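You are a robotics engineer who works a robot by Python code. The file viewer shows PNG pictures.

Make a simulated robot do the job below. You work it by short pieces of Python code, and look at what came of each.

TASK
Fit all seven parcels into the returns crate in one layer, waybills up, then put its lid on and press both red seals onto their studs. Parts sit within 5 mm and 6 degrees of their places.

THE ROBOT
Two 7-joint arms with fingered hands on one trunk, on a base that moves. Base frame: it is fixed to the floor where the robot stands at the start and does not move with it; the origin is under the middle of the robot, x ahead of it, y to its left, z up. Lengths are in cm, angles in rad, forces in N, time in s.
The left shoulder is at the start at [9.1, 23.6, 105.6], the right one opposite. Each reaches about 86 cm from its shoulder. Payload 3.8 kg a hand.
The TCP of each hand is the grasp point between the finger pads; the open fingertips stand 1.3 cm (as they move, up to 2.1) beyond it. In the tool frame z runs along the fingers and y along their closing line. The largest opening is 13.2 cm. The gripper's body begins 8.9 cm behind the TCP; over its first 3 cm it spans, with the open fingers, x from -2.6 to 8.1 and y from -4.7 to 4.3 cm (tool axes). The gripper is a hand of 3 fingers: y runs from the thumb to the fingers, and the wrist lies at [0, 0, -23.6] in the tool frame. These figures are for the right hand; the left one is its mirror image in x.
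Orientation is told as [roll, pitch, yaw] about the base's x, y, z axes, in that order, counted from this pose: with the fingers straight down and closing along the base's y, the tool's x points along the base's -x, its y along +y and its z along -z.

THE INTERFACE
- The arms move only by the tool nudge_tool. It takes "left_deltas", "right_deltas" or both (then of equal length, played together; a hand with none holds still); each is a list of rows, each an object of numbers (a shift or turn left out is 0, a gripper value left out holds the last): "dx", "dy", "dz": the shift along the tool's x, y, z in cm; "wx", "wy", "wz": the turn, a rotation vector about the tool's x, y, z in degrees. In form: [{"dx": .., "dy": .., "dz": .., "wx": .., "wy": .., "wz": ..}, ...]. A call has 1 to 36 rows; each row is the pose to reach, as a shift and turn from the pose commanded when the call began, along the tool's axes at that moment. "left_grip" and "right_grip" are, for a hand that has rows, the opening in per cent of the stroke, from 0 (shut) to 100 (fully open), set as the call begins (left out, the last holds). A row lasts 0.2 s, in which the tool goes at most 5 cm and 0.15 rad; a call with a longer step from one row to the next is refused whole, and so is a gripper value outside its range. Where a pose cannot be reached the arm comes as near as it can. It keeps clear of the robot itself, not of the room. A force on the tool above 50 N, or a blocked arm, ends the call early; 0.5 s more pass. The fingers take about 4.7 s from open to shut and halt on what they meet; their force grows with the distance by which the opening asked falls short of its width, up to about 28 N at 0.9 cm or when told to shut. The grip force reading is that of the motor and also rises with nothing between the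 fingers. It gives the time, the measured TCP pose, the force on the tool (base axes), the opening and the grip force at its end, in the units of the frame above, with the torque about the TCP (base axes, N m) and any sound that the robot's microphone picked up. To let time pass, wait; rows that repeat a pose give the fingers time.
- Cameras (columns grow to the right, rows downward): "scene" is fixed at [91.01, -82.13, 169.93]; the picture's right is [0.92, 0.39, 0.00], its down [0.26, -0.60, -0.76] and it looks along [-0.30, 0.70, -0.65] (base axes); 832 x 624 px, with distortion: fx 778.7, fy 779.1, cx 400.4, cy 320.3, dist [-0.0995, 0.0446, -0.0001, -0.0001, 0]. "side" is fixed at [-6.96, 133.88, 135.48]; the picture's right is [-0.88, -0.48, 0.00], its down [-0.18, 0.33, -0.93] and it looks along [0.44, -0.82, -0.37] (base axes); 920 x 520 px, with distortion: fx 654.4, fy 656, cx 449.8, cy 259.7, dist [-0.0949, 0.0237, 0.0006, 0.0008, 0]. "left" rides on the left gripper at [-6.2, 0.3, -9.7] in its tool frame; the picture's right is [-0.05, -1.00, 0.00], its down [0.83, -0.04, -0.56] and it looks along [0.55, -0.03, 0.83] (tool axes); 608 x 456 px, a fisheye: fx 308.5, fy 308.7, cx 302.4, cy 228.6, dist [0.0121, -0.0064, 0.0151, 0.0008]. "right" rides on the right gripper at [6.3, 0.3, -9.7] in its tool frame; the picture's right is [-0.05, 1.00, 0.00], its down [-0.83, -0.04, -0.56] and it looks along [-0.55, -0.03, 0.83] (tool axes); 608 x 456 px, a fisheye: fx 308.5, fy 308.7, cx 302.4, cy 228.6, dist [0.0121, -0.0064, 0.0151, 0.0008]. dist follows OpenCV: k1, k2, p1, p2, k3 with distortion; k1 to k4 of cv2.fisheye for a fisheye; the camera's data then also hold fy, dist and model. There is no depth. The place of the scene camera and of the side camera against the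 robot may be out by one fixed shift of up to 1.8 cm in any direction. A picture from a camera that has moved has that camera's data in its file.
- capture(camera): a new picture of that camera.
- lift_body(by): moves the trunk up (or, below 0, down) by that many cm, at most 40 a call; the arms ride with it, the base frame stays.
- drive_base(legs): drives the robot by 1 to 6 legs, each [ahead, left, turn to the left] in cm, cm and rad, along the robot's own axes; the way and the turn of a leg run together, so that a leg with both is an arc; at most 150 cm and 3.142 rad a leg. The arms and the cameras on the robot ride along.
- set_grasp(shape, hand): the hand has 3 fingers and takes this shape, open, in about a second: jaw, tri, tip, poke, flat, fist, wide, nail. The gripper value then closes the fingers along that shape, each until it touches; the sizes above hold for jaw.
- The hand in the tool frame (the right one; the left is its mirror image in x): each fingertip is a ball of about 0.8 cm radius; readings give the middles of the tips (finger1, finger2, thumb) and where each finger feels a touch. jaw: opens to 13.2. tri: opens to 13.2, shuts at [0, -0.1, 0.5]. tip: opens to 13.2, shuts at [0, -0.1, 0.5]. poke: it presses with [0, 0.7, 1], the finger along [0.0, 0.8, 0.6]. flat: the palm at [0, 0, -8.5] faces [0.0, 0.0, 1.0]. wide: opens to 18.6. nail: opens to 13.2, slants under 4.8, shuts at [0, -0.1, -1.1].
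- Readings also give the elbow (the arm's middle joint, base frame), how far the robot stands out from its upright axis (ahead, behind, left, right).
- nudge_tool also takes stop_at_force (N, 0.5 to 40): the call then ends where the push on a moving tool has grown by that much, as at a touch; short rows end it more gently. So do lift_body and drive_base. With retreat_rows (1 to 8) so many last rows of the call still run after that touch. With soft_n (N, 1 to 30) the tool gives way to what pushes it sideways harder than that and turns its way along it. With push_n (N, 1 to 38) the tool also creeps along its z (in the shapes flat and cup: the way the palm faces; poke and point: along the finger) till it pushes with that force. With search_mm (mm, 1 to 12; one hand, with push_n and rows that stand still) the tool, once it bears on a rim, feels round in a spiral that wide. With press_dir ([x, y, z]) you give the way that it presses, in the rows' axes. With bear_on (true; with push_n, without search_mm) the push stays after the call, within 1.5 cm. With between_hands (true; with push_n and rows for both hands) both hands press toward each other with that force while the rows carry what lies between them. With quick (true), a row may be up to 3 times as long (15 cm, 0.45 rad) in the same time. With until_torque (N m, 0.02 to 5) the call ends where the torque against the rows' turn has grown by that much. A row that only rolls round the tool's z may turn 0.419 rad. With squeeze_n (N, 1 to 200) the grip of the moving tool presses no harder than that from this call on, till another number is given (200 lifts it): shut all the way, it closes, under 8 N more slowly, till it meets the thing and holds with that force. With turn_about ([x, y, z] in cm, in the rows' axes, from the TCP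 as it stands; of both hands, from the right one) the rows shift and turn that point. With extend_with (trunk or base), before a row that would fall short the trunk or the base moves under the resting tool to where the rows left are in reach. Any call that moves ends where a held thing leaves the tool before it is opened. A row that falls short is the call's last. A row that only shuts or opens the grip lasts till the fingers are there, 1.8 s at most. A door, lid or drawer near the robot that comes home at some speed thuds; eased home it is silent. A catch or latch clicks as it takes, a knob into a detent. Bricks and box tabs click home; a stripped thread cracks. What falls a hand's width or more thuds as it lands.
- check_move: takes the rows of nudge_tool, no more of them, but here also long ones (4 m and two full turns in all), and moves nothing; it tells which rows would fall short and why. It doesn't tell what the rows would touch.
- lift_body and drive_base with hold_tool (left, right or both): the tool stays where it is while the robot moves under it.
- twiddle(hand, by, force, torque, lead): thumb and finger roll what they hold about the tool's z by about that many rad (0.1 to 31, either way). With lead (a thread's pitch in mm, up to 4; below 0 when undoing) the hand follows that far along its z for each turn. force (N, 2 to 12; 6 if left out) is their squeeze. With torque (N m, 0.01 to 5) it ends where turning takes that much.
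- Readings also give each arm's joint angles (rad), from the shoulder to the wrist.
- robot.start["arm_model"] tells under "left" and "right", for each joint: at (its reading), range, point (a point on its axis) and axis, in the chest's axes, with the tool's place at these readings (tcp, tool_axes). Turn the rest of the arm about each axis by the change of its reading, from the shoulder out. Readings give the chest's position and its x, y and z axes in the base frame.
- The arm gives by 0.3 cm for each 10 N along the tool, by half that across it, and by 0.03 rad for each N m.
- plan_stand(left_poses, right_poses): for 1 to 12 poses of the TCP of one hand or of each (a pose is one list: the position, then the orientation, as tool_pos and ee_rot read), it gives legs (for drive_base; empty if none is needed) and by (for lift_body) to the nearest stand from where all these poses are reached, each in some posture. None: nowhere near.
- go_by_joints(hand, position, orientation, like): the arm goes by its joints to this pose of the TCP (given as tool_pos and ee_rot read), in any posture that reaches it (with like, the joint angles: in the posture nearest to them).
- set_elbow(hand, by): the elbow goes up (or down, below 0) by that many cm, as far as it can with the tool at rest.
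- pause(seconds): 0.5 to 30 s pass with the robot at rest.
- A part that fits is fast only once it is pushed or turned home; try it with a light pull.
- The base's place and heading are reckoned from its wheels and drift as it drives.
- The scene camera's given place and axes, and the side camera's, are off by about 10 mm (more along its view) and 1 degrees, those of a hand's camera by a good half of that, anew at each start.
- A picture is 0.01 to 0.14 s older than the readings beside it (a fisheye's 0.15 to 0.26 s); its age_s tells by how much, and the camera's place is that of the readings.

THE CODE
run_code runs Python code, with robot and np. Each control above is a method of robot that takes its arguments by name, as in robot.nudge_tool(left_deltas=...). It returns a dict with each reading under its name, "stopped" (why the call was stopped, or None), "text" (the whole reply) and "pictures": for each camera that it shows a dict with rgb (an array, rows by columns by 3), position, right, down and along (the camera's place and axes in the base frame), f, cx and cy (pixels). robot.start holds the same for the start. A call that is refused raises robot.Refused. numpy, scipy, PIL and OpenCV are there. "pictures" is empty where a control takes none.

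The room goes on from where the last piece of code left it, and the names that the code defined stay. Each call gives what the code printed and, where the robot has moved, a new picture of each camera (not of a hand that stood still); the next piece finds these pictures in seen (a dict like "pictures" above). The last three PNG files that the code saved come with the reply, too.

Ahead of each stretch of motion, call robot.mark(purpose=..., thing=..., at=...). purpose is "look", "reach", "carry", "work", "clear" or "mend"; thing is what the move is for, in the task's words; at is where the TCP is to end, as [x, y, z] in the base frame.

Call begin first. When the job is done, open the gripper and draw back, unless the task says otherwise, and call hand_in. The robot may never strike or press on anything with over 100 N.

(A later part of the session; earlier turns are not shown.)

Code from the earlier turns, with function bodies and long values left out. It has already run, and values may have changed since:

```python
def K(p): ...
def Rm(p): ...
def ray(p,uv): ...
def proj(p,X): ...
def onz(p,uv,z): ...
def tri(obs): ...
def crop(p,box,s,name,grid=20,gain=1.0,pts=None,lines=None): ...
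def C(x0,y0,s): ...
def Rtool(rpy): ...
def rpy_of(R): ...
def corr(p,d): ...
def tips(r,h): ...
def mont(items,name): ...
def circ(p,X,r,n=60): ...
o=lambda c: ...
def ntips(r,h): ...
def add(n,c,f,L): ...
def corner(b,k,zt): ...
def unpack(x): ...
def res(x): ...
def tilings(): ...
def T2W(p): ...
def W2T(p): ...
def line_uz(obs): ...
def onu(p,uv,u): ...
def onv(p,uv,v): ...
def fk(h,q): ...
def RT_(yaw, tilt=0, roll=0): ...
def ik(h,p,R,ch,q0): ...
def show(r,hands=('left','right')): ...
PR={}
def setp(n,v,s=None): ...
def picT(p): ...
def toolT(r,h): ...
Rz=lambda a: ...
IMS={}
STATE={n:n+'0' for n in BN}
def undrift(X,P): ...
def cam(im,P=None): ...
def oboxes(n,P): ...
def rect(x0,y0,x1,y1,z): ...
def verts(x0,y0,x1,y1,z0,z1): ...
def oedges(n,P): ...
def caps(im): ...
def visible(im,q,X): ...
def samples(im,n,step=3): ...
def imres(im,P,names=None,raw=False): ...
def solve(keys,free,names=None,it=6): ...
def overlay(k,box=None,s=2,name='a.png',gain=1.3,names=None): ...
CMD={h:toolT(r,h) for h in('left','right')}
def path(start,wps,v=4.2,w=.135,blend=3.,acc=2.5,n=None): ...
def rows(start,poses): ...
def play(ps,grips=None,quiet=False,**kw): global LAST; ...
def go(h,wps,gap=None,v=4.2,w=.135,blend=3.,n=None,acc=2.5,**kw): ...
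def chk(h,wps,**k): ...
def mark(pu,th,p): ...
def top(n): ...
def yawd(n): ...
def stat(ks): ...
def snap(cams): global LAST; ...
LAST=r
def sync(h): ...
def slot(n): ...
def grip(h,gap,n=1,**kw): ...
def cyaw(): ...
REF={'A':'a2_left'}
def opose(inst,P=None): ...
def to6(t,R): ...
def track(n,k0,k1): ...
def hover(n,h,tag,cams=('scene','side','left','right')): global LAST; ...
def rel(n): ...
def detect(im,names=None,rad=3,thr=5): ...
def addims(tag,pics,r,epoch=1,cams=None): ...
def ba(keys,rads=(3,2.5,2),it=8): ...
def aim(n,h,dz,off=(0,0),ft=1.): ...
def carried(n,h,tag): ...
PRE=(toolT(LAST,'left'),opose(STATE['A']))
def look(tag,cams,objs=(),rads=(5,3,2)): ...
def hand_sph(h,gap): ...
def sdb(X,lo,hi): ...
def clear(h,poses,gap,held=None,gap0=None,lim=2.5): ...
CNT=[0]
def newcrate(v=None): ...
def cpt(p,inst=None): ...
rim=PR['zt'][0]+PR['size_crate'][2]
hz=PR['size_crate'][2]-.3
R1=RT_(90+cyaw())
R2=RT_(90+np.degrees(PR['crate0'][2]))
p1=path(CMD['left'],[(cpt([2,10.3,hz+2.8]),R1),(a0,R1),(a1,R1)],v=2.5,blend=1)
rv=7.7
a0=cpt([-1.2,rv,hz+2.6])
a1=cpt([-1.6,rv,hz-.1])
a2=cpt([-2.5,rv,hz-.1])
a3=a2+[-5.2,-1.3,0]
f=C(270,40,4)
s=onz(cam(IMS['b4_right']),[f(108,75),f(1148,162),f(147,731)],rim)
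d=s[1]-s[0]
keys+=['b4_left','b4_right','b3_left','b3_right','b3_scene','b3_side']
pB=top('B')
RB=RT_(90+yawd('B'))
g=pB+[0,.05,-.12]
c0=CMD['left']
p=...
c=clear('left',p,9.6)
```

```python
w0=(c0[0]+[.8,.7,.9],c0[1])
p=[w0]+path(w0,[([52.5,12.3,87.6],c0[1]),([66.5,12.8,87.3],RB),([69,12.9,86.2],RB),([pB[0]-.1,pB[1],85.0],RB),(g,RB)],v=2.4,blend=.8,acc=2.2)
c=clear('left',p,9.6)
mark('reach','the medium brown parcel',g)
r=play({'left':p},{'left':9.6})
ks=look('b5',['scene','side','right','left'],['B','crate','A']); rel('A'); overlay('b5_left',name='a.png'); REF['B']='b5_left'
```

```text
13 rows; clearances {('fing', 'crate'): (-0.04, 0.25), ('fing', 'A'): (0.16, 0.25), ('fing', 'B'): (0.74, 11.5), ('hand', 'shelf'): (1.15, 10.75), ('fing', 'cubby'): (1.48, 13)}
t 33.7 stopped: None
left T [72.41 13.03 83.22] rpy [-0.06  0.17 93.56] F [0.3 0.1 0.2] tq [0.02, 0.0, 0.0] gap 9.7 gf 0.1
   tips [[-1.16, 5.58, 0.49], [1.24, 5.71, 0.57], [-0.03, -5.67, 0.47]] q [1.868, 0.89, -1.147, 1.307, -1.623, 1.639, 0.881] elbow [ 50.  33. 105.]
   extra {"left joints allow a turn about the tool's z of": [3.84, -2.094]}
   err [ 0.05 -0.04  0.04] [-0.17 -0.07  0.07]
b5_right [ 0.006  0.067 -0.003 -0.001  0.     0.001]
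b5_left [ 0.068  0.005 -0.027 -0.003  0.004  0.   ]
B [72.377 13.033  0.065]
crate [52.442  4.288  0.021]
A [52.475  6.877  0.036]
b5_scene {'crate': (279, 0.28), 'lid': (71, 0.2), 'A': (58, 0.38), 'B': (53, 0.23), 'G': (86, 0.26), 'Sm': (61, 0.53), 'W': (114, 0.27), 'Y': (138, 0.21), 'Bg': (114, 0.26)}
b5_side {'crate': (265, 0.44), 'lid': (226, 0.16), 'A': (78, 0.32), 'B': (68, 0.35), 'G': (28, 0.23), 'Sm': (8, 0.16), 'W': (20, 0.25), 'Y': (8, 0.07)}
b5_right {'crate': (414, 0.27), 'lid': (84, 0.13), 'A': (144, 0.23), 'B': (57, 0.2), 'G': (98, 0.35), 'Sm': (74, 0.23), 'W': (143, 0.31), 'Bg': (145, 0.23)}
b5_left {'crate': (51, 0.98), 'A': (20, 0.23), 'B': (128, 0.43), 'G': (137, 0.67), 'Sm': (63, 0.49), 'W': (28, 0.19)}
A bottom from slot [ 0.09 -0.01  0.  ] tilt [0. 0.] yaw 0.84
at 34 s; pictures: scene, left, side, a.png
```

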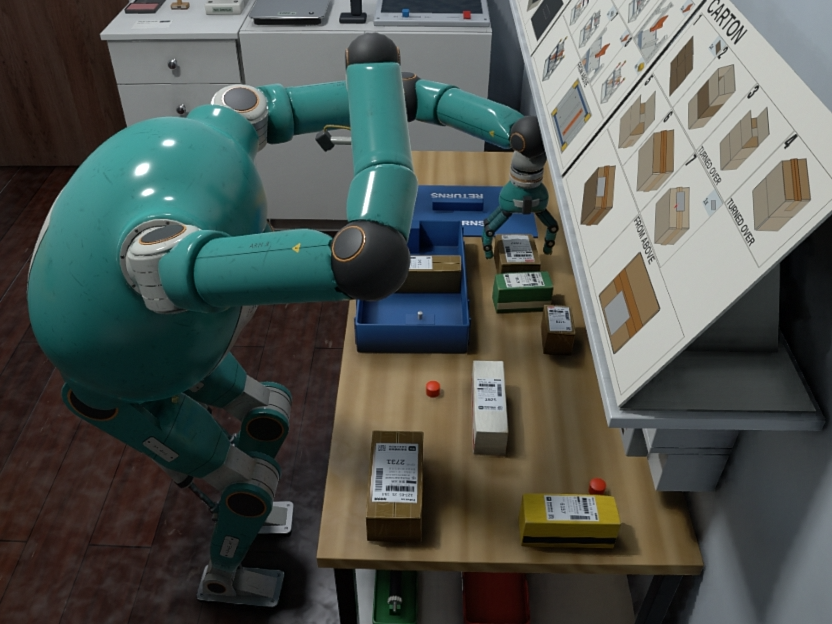

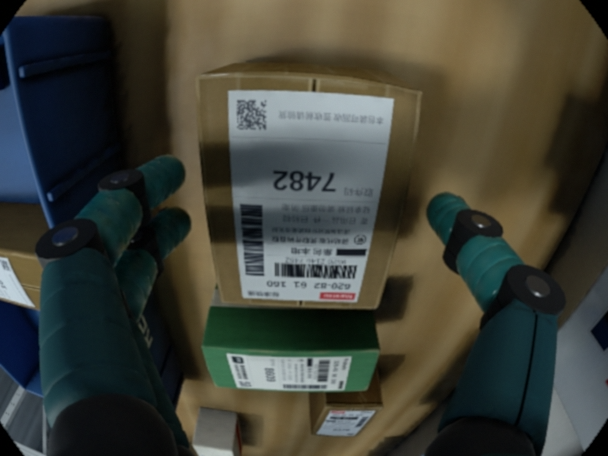

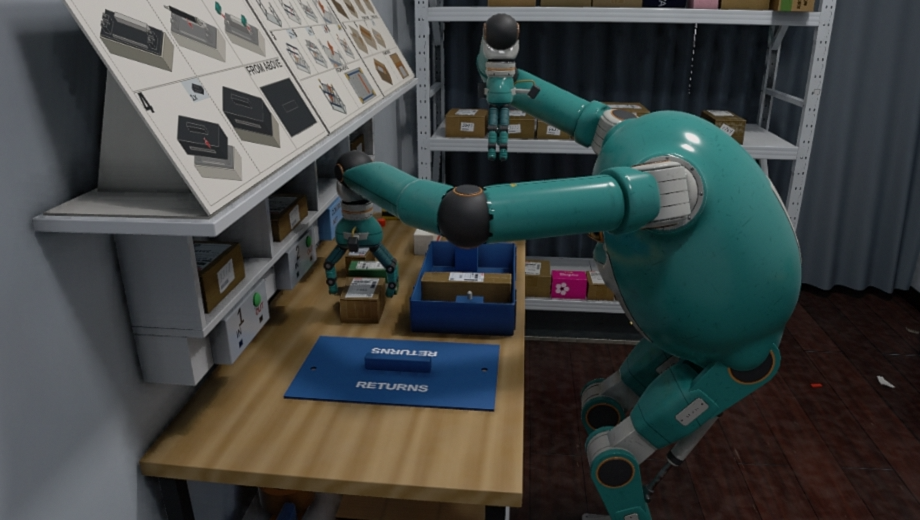

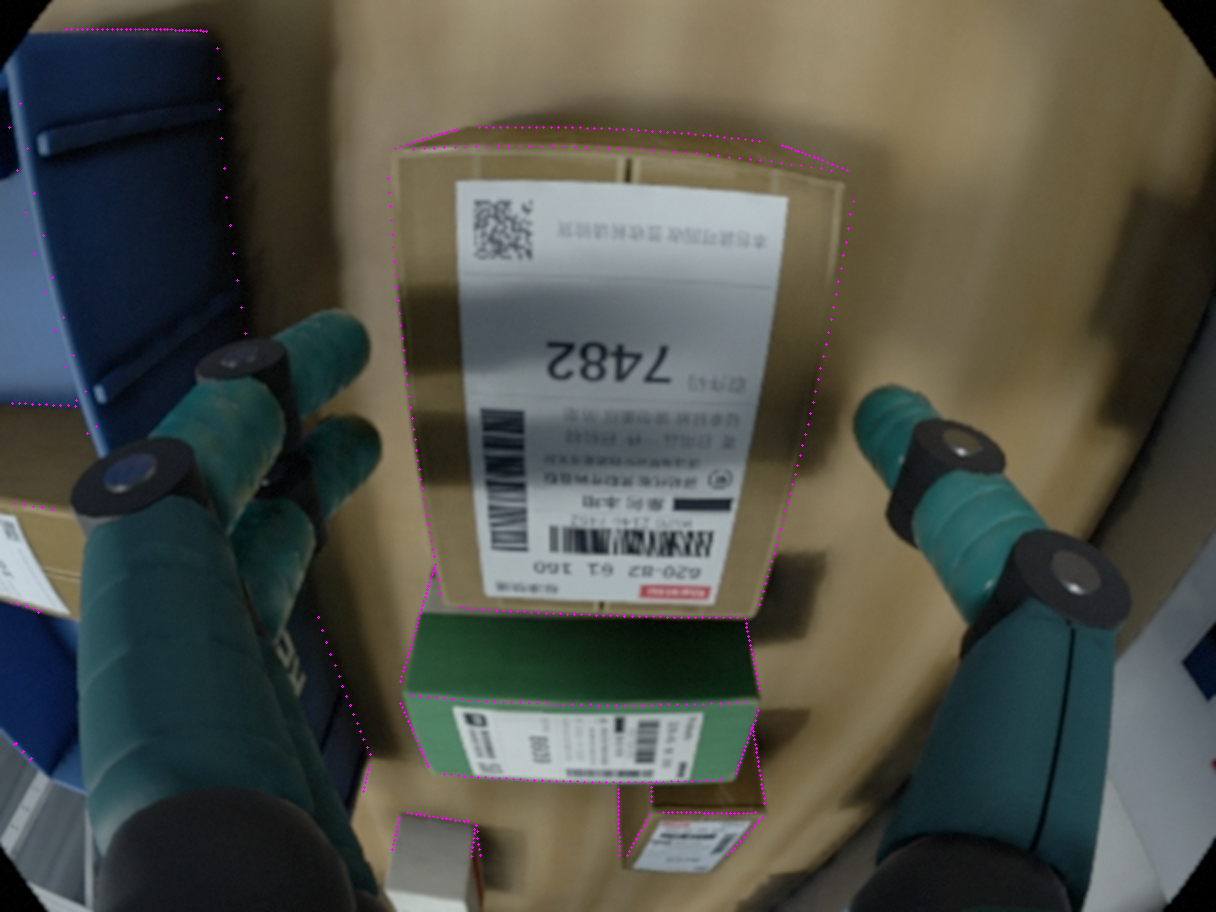

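```python
r=grip('left',0,squeeze_n=14)
def held_now(n,h,tag):
    pics,_=snap([h]); ref=IMS[REF[n]]; inst=n+'_h'+tag; STATE[n]=inst; addims(tag,pics,LAST); k=tag+'_'+h
    tc,Rc_=track(n,REF[n],k); q=cam(ref); setp(inst,to6(q['position']+Rm(q).T@tc,Rm(q).T@Rc_),[.3,.3,.3,.01,.01,.02])
held_now('B','left','b6')
DR=PR['size_crate'][2]-PR['cin'][1]
hv=aim('B','left',DR+.6); Rt=RT_(92.5,5)
p=path(CMD['left'],[(g+[-.3,0,1.8],RB),([68.2,13.3,85.8],Rt),([67.6,13.6,92],Rt),(hv[0]+[1,0,2.2],hv[1]),hv],v=2.6,blend=1.2)
c=clear('left',p,7.2,'B')
if 6.9<r['left_finger_gap']<7.6 and min(v[0] for k,v in c.items() if k[1]!='table')>.5:
    mark('carry','the medium brown parcel',hv[0]-[0,0,4.1])
    r=play({'left':p})
    ks,T0=hover('B','left','b7')
    overlay('b7_left',name='a.png',gain=1.6); overlay('b7_right',(270,40,608,320),4,name='b.png'); overlay('b7_side',(390,220,540,340),7,name='c.png',gain=1.6)
```

```text
t 35.7 stopped: None
left T [72.39 13.06 83.22] rpy [-0.06  0.17 93.56] F [-0.7 -0.2 -0.2] tq [0.01, 0.03, 0.02] gap 6.97 gf 14.4
   tips [[-1.22, 4.32, 0.53], [1.18, 4.23, 0.44], [0.0, -4.37, 0.38]] q [1.868, 0.89, -1.147, 1.309, -1.623, 1.639, 0.881] elbow [ 50.  33. 105.]
   extra {'left_mean force': [0.1, 0.08, -0.18], 'left_touch': [[-1.08, 3.77, 0.53], [1.23, 3.69, 0.52], [0.03, -3.73, 0.36]], 'right_mean force': [-0.25, -0.07, 0.04], "left joints allow a turn about the tool's z of": [3.84, -2.094]}
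   err [ 0.03 -0.01  0.04] [-0.17 -0.07  0.07]
track 255 res 0.07 shift [0.187 0.03  0.027] turn [-0.07  0.1  -0.21]
11 rows; clearances {('fing', 'cubby'): (2.13, 0.25), ('held', 'table'): (0.26, 0.25), ('hand', 'shelf'): (1.68, 2), ('fing', 'crate'): (1.29, 3), ('held', 'crate'): (0.67, 11), ('held', 'A'): (1.37, 11), ('held', 'stud'): (2.42, 11)}
t 38.3 stopped: None
left T [57.15 14.71 90.22] rpy [-0.17 -0.17 91.39] F [ 0.9  0.5 -1.5] tq [-0.02, 0.04, -0.02] gap 6.96 gf 14.4
   tips [[-1.22, 4.32, 0.53], [1.18, 4.23, 0.44], [0.0, -4.37, 0.38]] q [1.866, 1.222, -1.031, 2.011, -1.417, 1.723, 1.257] elbow [ 44.  42. 109.]
   extra {'left_touch': [[-1.07, 3.66, 0.48], [1.23, 3.62, 0.48], [-0.07, -3.82, 0.38]], "left joints allow a turn about the tool's z of": [4.189, -1.745]}
   err [-0.07 -0.08 -0.05] [ 0.11 -0.08  0.18]
track 255 res 0.1 shift [0.207 0.033 0.012] turn [ 0.32 -0.1  -0.13]
img [ 0.171 -0.195  0.15  -0.002  0.001 -0.001]
B bottom from slot [-0.08 -0.14  6.66] tilt [ 0.77 -0.46] yaw 0.2
B bottom from slot [-0.11 -0.15  6.6 ] tilt [ 0.65 -0.49] yaw -0.06
b7_scene {'crate': (238, 0.35), 'lid': (84, 0.22), 'A': (61, 0.39), 'B': (68, 0.41), 'G': (86, 0.28), 'Sm': (62, 0.53), 'W': (115, 0.26), 'Y': (137, 0.21), 'Bg': (114, 0.25)}
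b7_side {'crate': (237, 0.48), 'lid': (226, 0.16), 'A': (43, 0.28), 'B': (62, 0.61), 'G': (78, 0.27), 'Sm': (32, 0.33), 'W': (13, 0.28), 'Y': (30, 0.23)}
b7_left {'crate': (336, 0.45), 'lid': (44, 0.42), 'A': (2, 0.49), 'G': (58, 0.34), 'Sm': (18, 0.37), 'W': (56, 0.38), 'Bg': (20, 0.41), 'B': (170, 0.58)}
b7_right {'crate': (417, 0.27), 'lid': (38, 0.12), 'A': (144, 0.21), 'B': (4, 0.28), 'G': (96, 0.4), 'Sm': (72, 0.21), 'W': (144, 0.3), 'Bg': (146, 0.22)}
at 38 s; pictures: scene, left, side, a.png, b.png, c.png
```

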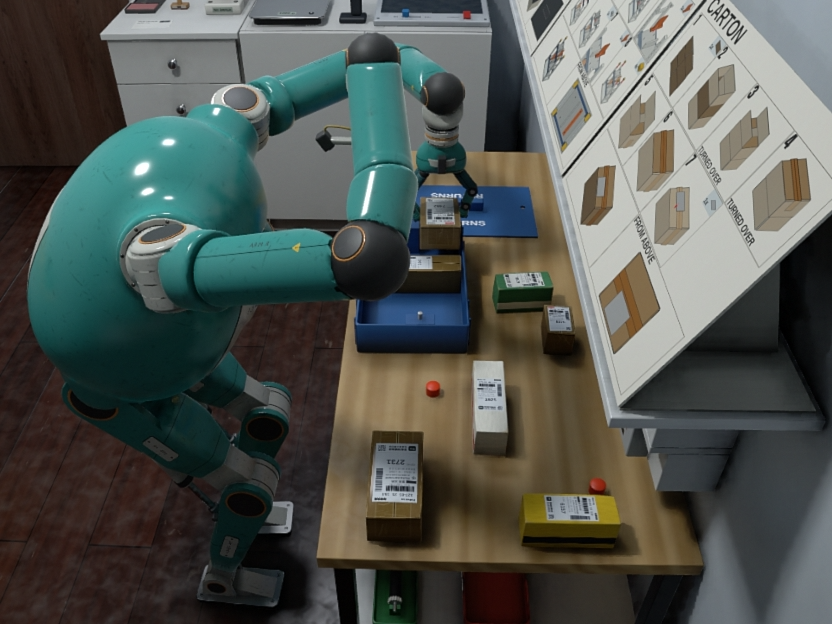

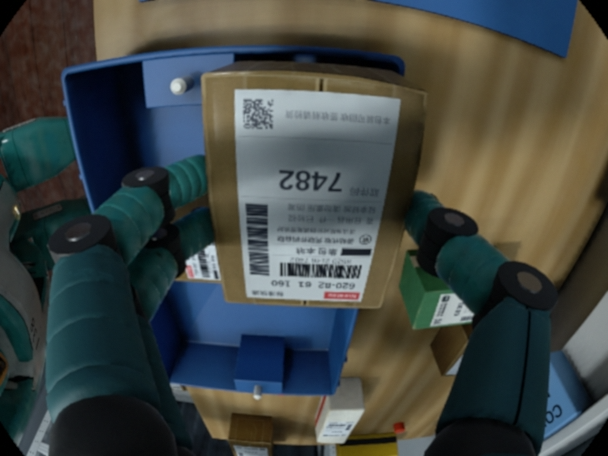

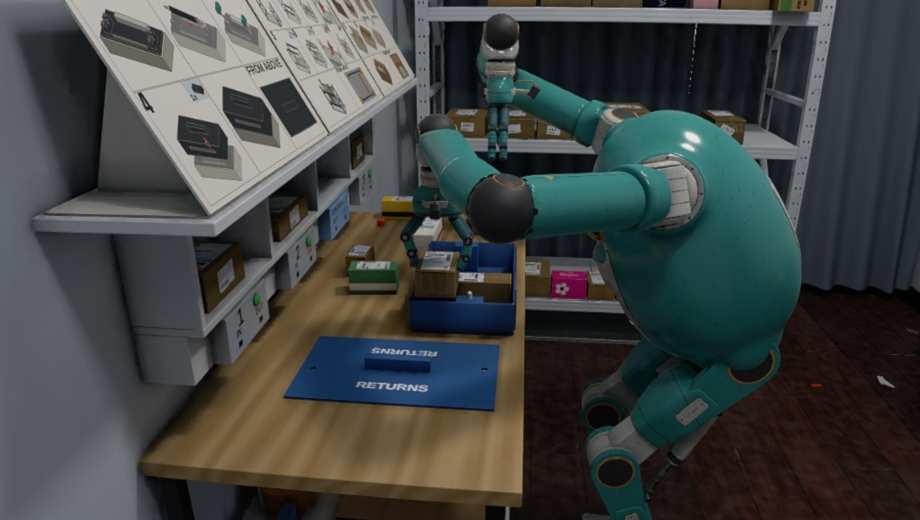

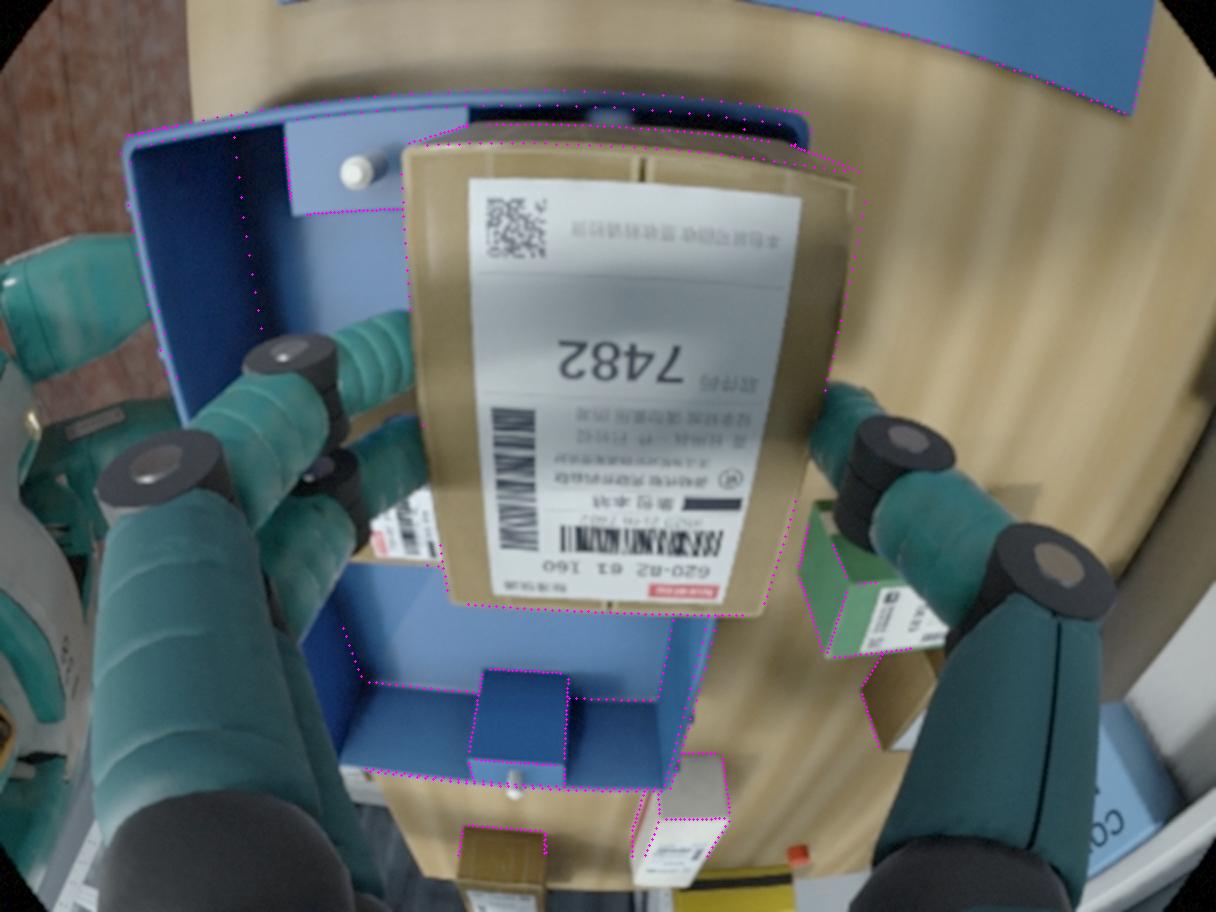

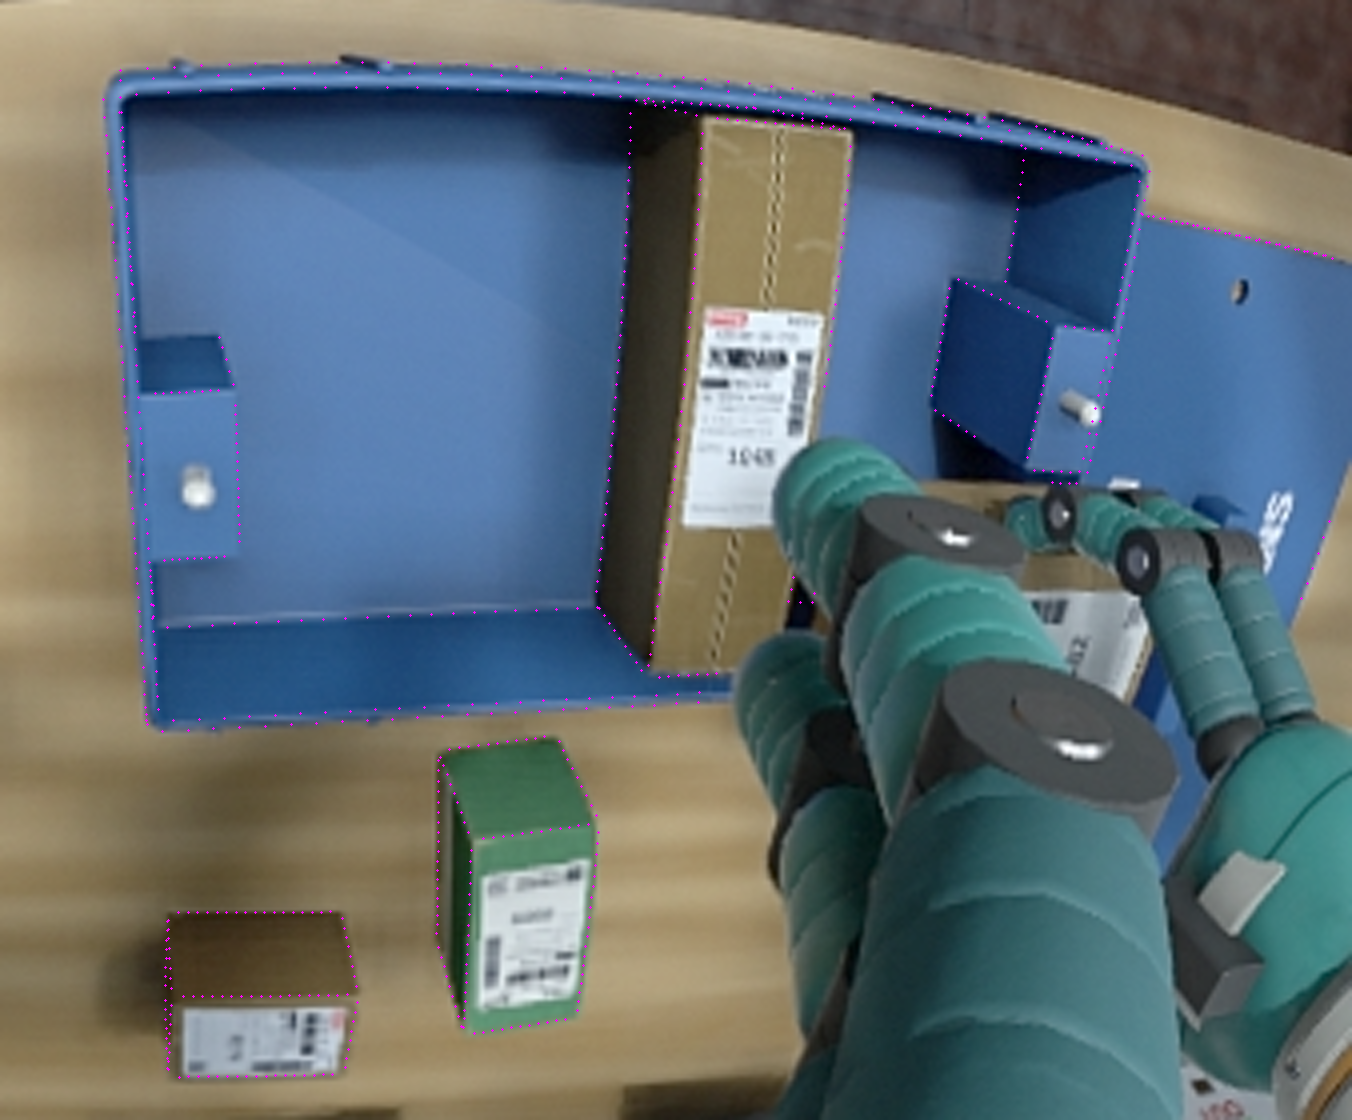

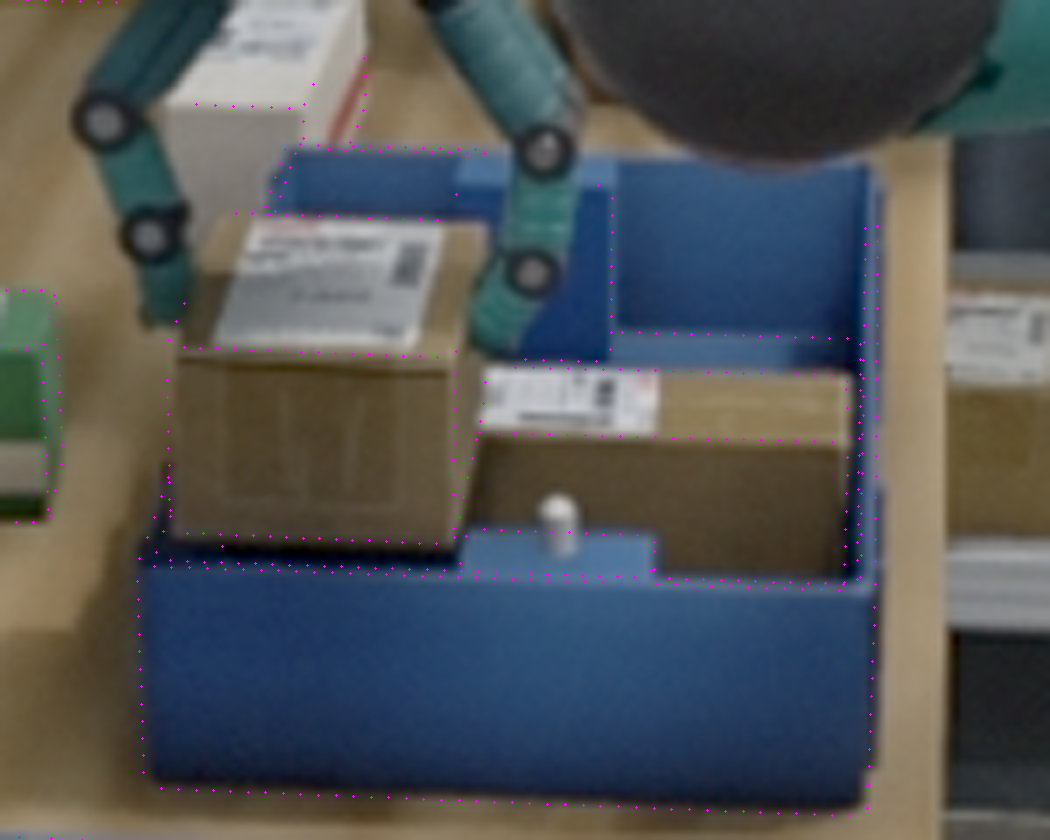

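```python
def lower(n,h,dz1,dz2,tag,off=(0,0),ft=.5,F=3,cams=('scene','side','left','right')):
    global PRE
    PRE=(toolT(LAST,h),opose(STATE[n])); w1=aim(n,h,dz1,off,ft); w2=aim(n,h,dz2,off,ft)
    p=[w1]+path(w1,[w2],v=1.,acc=3); clear(h,p,LAST[h+'_finger_gap'],n,lim=1)
    r=play({h:p},stop_at_force=F); carried(n,h,tag)
    return hover(n,h,tag,cams)[0]
ks=lower('B','left',6.4,2.35,'b8',off=(-.02,-.02))
overlay('b8_left',name='a.png',gain=1.6); overlay('b8_side',(390,220,540,340),7,name='c.png',gain=1.6)
```

```text
8 rows; clearances {('held', 'crate'): (0.26, 8), ('held', 'A'): (0.21, 6), ('fing', 'crate'): (0.09, 8)}
t 40.8 stopped: None
left T [57.12 15.   86.03] rpy [ 0.23  0.17 91.5 ] F [-0.4 -0.1 -1.5] tq [0.05, 0.02, 0.03] gap 6.96 gf 13.8
   tips [[-1.22, 4.32, 0.53], [1.18, 4.23, 0.44], [0.0, -4.37, 0.38]] q [1.785, 1.216, -1.061, 2.026, -1.491, 1.656, 1.246] elbow [ 44.  42. 107.]
   extra {'left_touch': [[-1.11, 3.71, 0.48], [1.13, 3.7, 0.51], [0.01, -3.85, 0.33]], "left joints allow a turn about the tool's z of": [4.189, -1.745]}
   err [-0.2   0.04  0.01] [0.09 0.08 0.24]
B bottom from slot [-0.16  0.11  2.41] tilt [ 0.3  -0.09] yaw 0.06
track 255 res 0.1 shift [0.208 0.034 0.013] turn [ 0.36 -0.1  -0.13]
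img [ 0.216 -0.146  0.102 -0.001  0.001 -0.   ]
B bottom from slot [-0.05  0.05  2.53] tilt [ 0.51 -0.01] yaw 0.2
B bottom from slot [-0.06  0.03  2.5 ] tilt [ 0.37 -0.06] yaw -0.05
b8_scene {'crate': (221, 0.36), 'lid': (81, 0.17), 'A': (61, 0.38), 'B': (45, 0.29), 'G': (86, 0.29), 'Sm': (62, 0.52), 'W': (114, 0.26), 'Y': (135, 0.2), 'Bg': (114, 0.25)}
b8_side {'crate': (218, 0.46), 'lid': (226, 0.16), 'A': (37, 0.17), 'B': (36, 0.47), 'G': (77, 0.26), 'Sm': (32, 0.41), 'W': (2, 0.49), 'Y': (33, 0.24)}
b8_left {'crate': (414, 0.43), 'lid': (34, 0.16), 'A': (41, 0.52), 'G': (65, 0.31), 'W': (14, 0.44), 'B': (131, 0.58)}
b8_right {'crate': (399, 0.26), 'lid': (46, 0.16), 'A': (144, 0.24), 'G': (98, 0.41), 'Sm': (75, 0.21), 'W': (144, 0.3), 'Bg': (147, 0.23)}
at 41 s; pictures: scene, left, side, a.png, c.png
```

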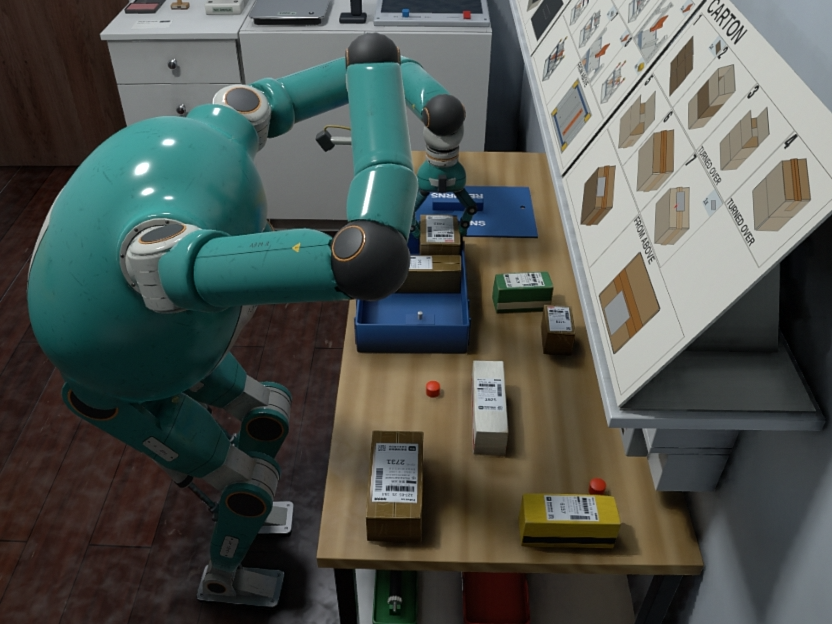

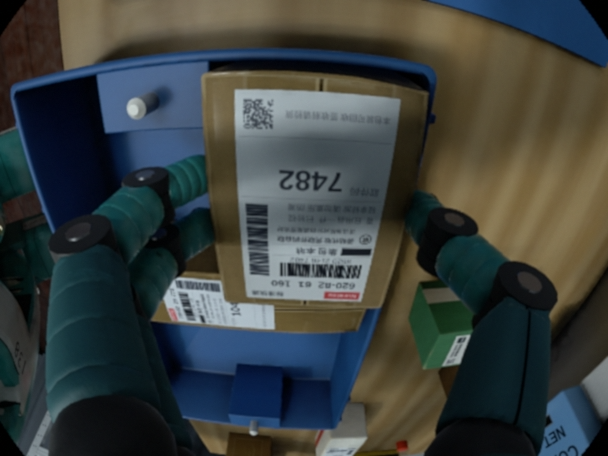

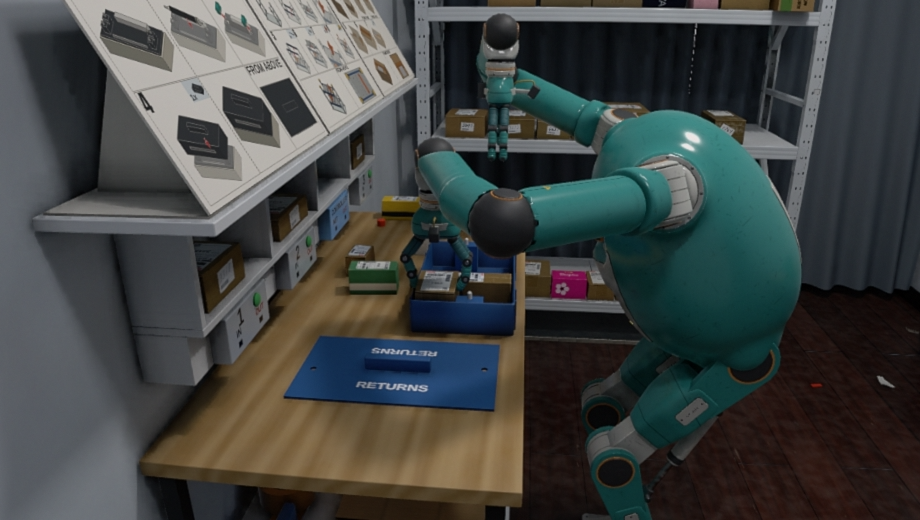

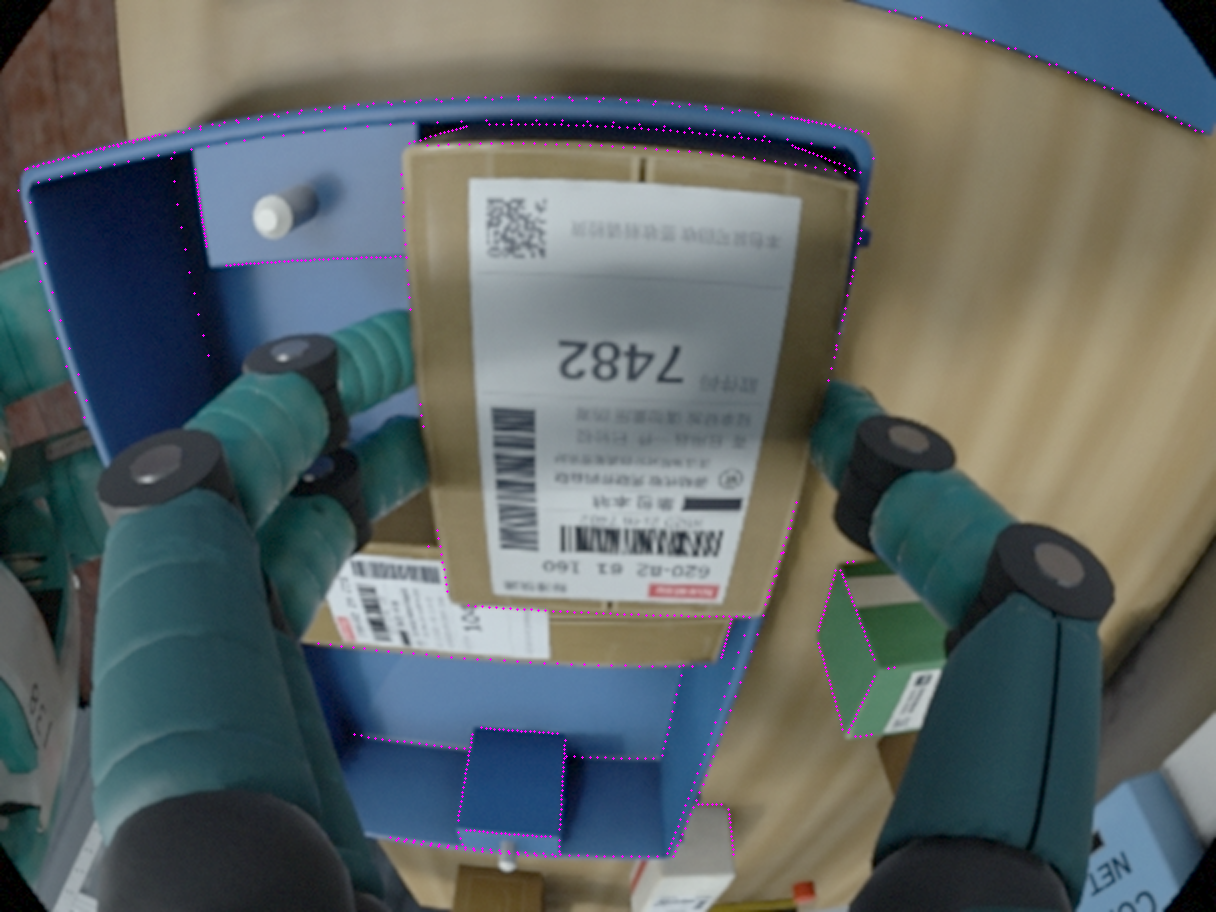

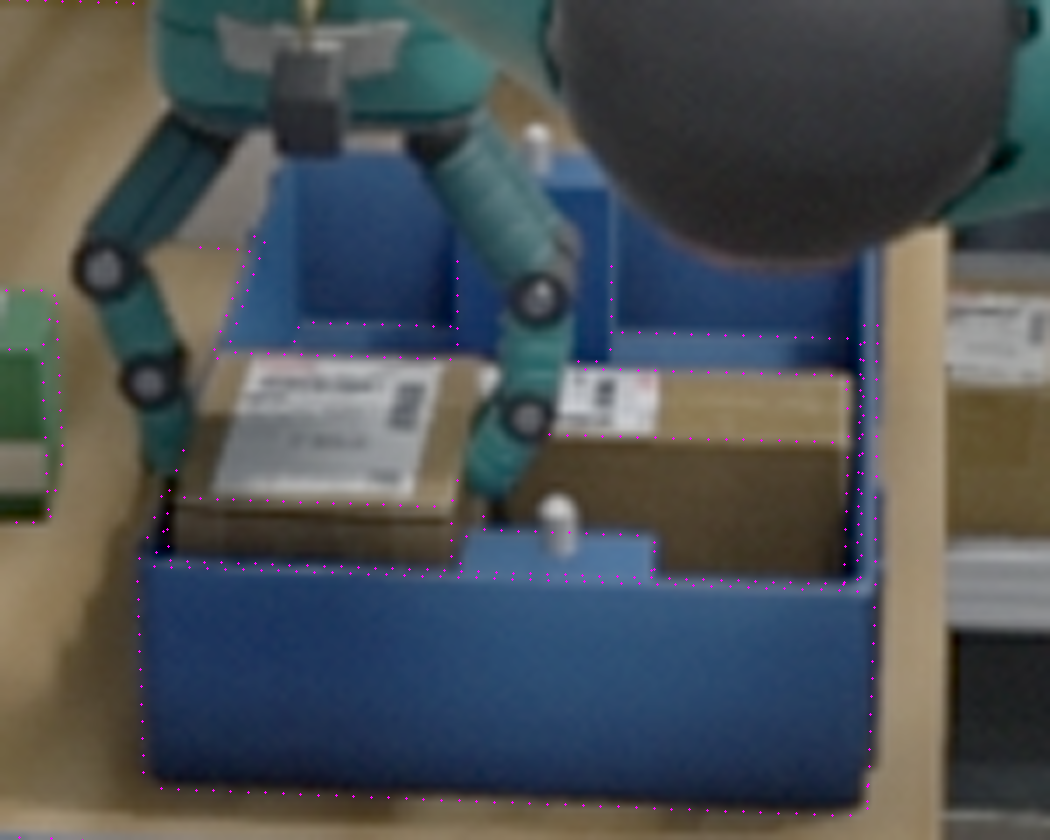

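```python
def placed(n):
    v=to6(*opose(STATE[n])); STATE[n]=f'{n}_in{CNT[0]}'; setp(STATE[n],[v[0],v[1],v[5]],[.4,.4,.04])
mark('clear','the medium brown parcel',CMD['left'][0]+[0,0,2])
r=grip('left',8.4); placed('B')
ks=look('b9',['scene','side','right','left'],['B']); rel('B')
pG=top('G'); RG=RT_(180+yawd('G')); g=pG+[0,0,-.15]; c0=CMD['left']
p=path(c0,[(c0[0]+[.3,-.3,1.6],c0[1]),([63,6.5,87.6],RT_(145)),([68.5,pG[1]-.4,86.1],RG),([71.5,pG[1]-.1,84.8],RG),(g,RG)],v=3,blend=1)
c=clear('left',p,7.2); print(robot.check_move(left_deltas=rows(c0,p))['text'])
overlay('b9_left',name='a.png',gain=1.6)
```

```text
t 42.0 stopped: None
left T [57.12 15.   86.03] rpy [ 0.23  0.17 91.5 ] F [-0.   0.5  0.3] tq [0.01, 0.02, 0.0] gap 8.29 gf 0.1
   tips [[-1.25, 4.98, 0.59], [1.18, 4.89, 0.58], [0.02, -5.11, 0.4]] q [1.785, 1.216, -1.061, 2.026, -1.491, 1.656, 1.246] elbow [ 44.  42. 107.]
   extra {'left_mean force': [-0.16, 0.06, -0.67], 'right_mean force': [-0.19, 0.31, -0.25], "left joints allow a turn about the tool's z of": [4.189, -1.745]}
   err [-0.2   0.04  0.01] [0.09 0.08 0.24]
b9_right [-0.002  0.039 -0.006  0.     0.     0.001]
b9_left [ 0.164 -0.171  0.073 -0.001  0.001 -0.001]
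B [57.357 14.839  0.036]
b9_scene {'crate': (254, 0.32), 'lid': (80, 0.17), 'A': (61, 0.39), 'B': (53, 0.46), 'G': (86, 0.29), 'Sm': (62, 0.53), 'W': (115, 0.27), 'Y': (139, 0.21), 'Bg': (113, 0.26)}
b9_side {'crate': (225, 0.47), 'lid': (226, 0.16), 'A': (62, 0.27), 'B': (27, 0.36), 'G': (77, 0.26), 'Sm': (32, 0.38), 'W': (2, 0.49), 'Y': (32, 0.22)}
b9_right {'crate': (394, 0.27), 'lid': (46, 0.1), 'A': (144, 0.24), 'B': (6, 0.2), 'G': (98, 0.42), 'Sm': (73, 0.19), 'W': (142, 0.31), 'Bg': (148, 0.24)}
b9_left {'crate': (450, 0.39), 'lid': (34, 0.26), 'A': (74, 0.5), 'B': (191, 0.52), 'G': (74, 0.29), 'Sm': (3, 0.18), 'W': (14, 0.46)}
B bottom from slot [-0.06  0.04  0.  ] tilt [0. 0.] yaw 0.83
16 rows; clearances {('fing', 'crate'): (0.47, 0.25), ('fing', 'B'): (1.54, 0.25), ('fing', 'stud'): (1.59, 0.25), ('fing', 'A'): (2.43, 7.25), ('fing', 'G'): (1.24, 15.5), ('hand', 'shelf'): (1.51, 14), ('fing', 'Sm'): (1.43, 16)}
every row is in reach
left fingertips at the last pose, as now bent (base frame): [[67.8, 23.9, 83.0], [69.9, 25.1, 83.0], [64.2, 33.4, 83.2]]
at 42 s; pictures: scene, left, side, a.png
```

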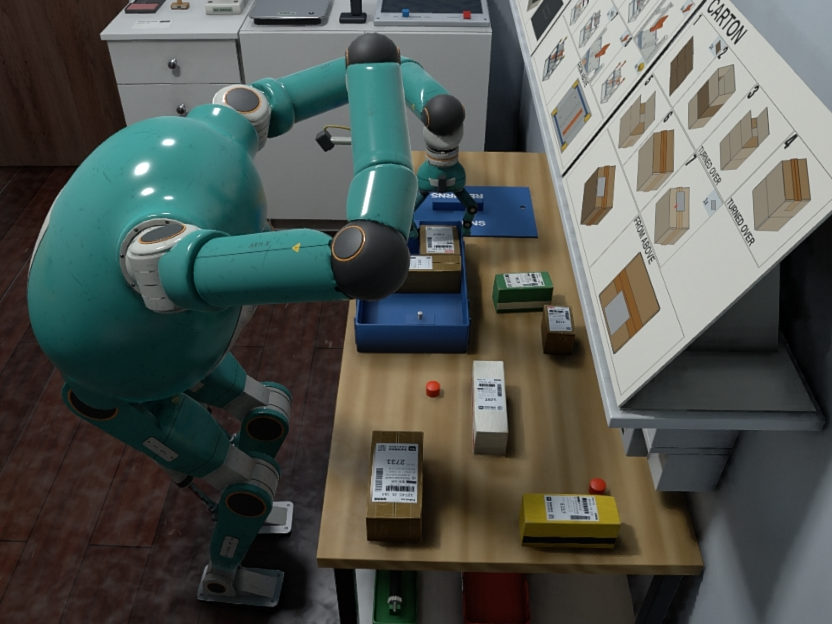

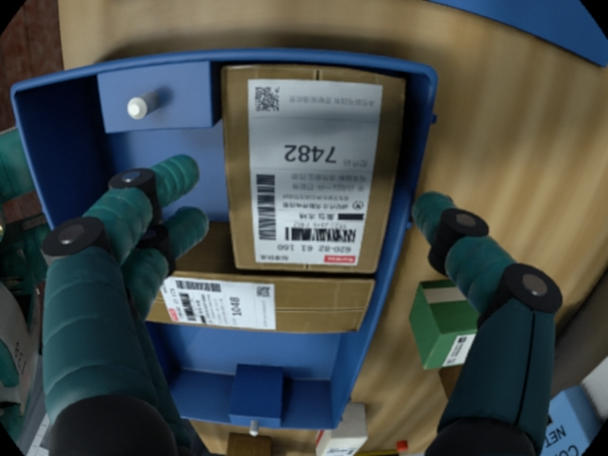

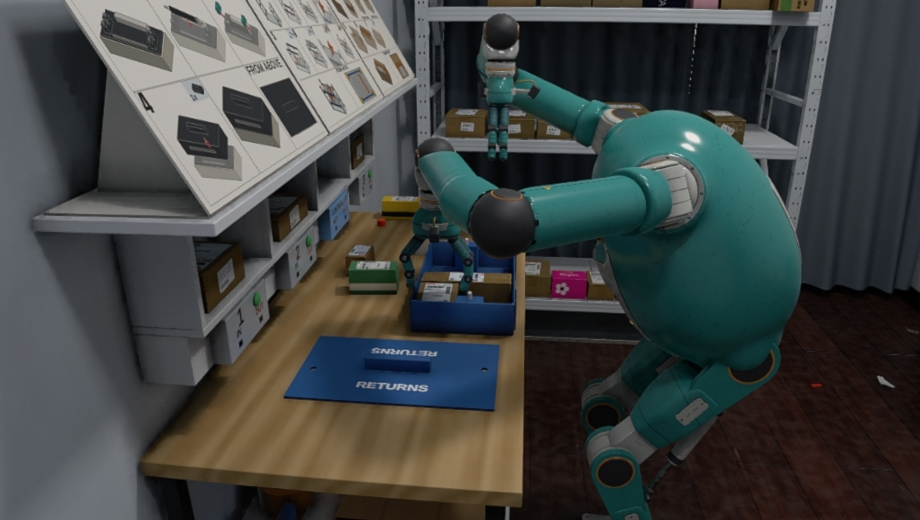

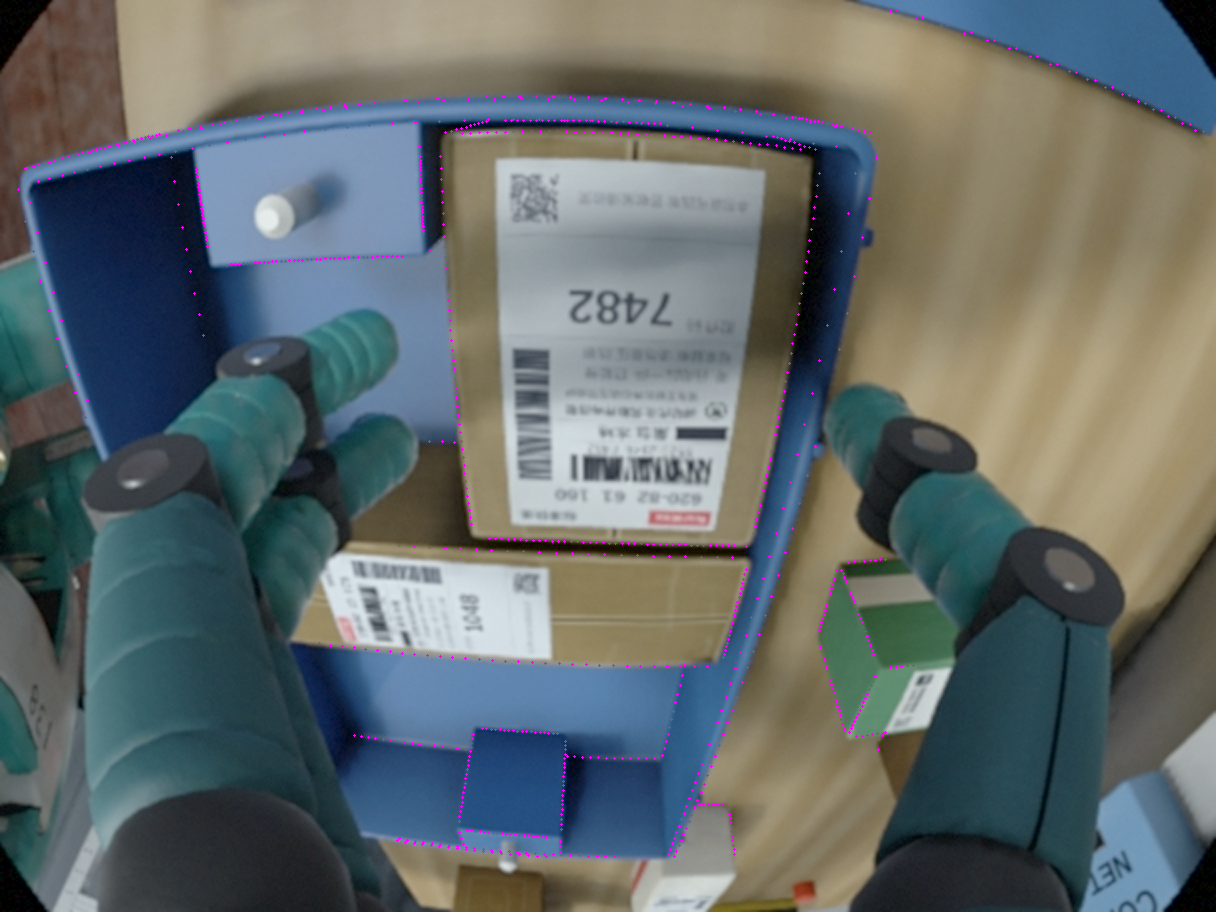

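```python
mark('reach','the green parcel',g)
r=play({'left':p},{'left':7.2})
STATE['G']='G1'; setp('G1',PR['G0'],[1,1,.1])
ks=look('g1',['scene','side','right','left'],['G','B']); rel('B'); print(PR['G0']); overlay('g1_left',name='a.png'); REF['G']='g1_left'
```

```text
t 45.6 stopped: None
left T [72.54  2.5  83.5 ] rpy [  -0.23   -0.11 -174.18] F [ 0.5  0.  -0.7] tq [0.0, -0.02, -0.04] gap 7.12 gf 0.1
   tips [[-1.21, 4.38, 0.5], [1.21, 4.34, 0.58], [0.0, -4.5, 0.34]] q [1.981, 0.63, -1.222, 1.127, -1.611, 1.628, 2.59] elbow [ 52.  24. 106.]
   extra {"left joints allow a turn about the tool's z of": [5.585, -0.349]}
   err [-0.13  0.11 -0.04] [ 0.22  0.14 -0.05]
g1_right [ 0.04   0.033 -0.001 -0.001  0.002  0.   ]
g1_left [-0.114 -0.126  0.281  0.002 -0.     0.002]
G [72.648  2.347  0.103]
B [57.355 14.862  0.035]
g1_scene {'crate': (274, 0.3), 'lid': (65, 0.19), 'A': (60, 0.38), 'B': (53, 0.4), 'G': (66, 0.25), 'Sm': (54, 0.53), 'W': (115, 0.25), 'Y': (138, 0.2), 'Bg': (114, 0.25)}
g1_side {'crate': (328, 0.45), 'lid': (225, 0.17), 'A': (70, 0.29), 'B': (28, 0.34), 'G': (68, 0.3), 'Sm': (17, 0.47), 'W': (35, 0.21), 'Y': (9, 0.25), 'Bg': (13, 0.14)}
g1_right {'crate': (419, 0.29), 'lid': (83, 0.13), 'A': (145, 0.25), 'B': (7, 0.08), 'G': (77, 0.44), 'Sm': (65, 0.23), 'W': (143, 0.31), 'Bg': (145, 0.24)}
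g1_left {'crate': (3, 0.81), 'lid': (37, 0.15), 'G': (190, 0.48), 'Sm': (28, 0.34)}
B bottom from slot [-0.06  0.07  0.  ] tilt [0. 0.] yaw 0.8
[72.667  2.386  0.103]
at 46 s; pictures: scene, left, side, a.png
```

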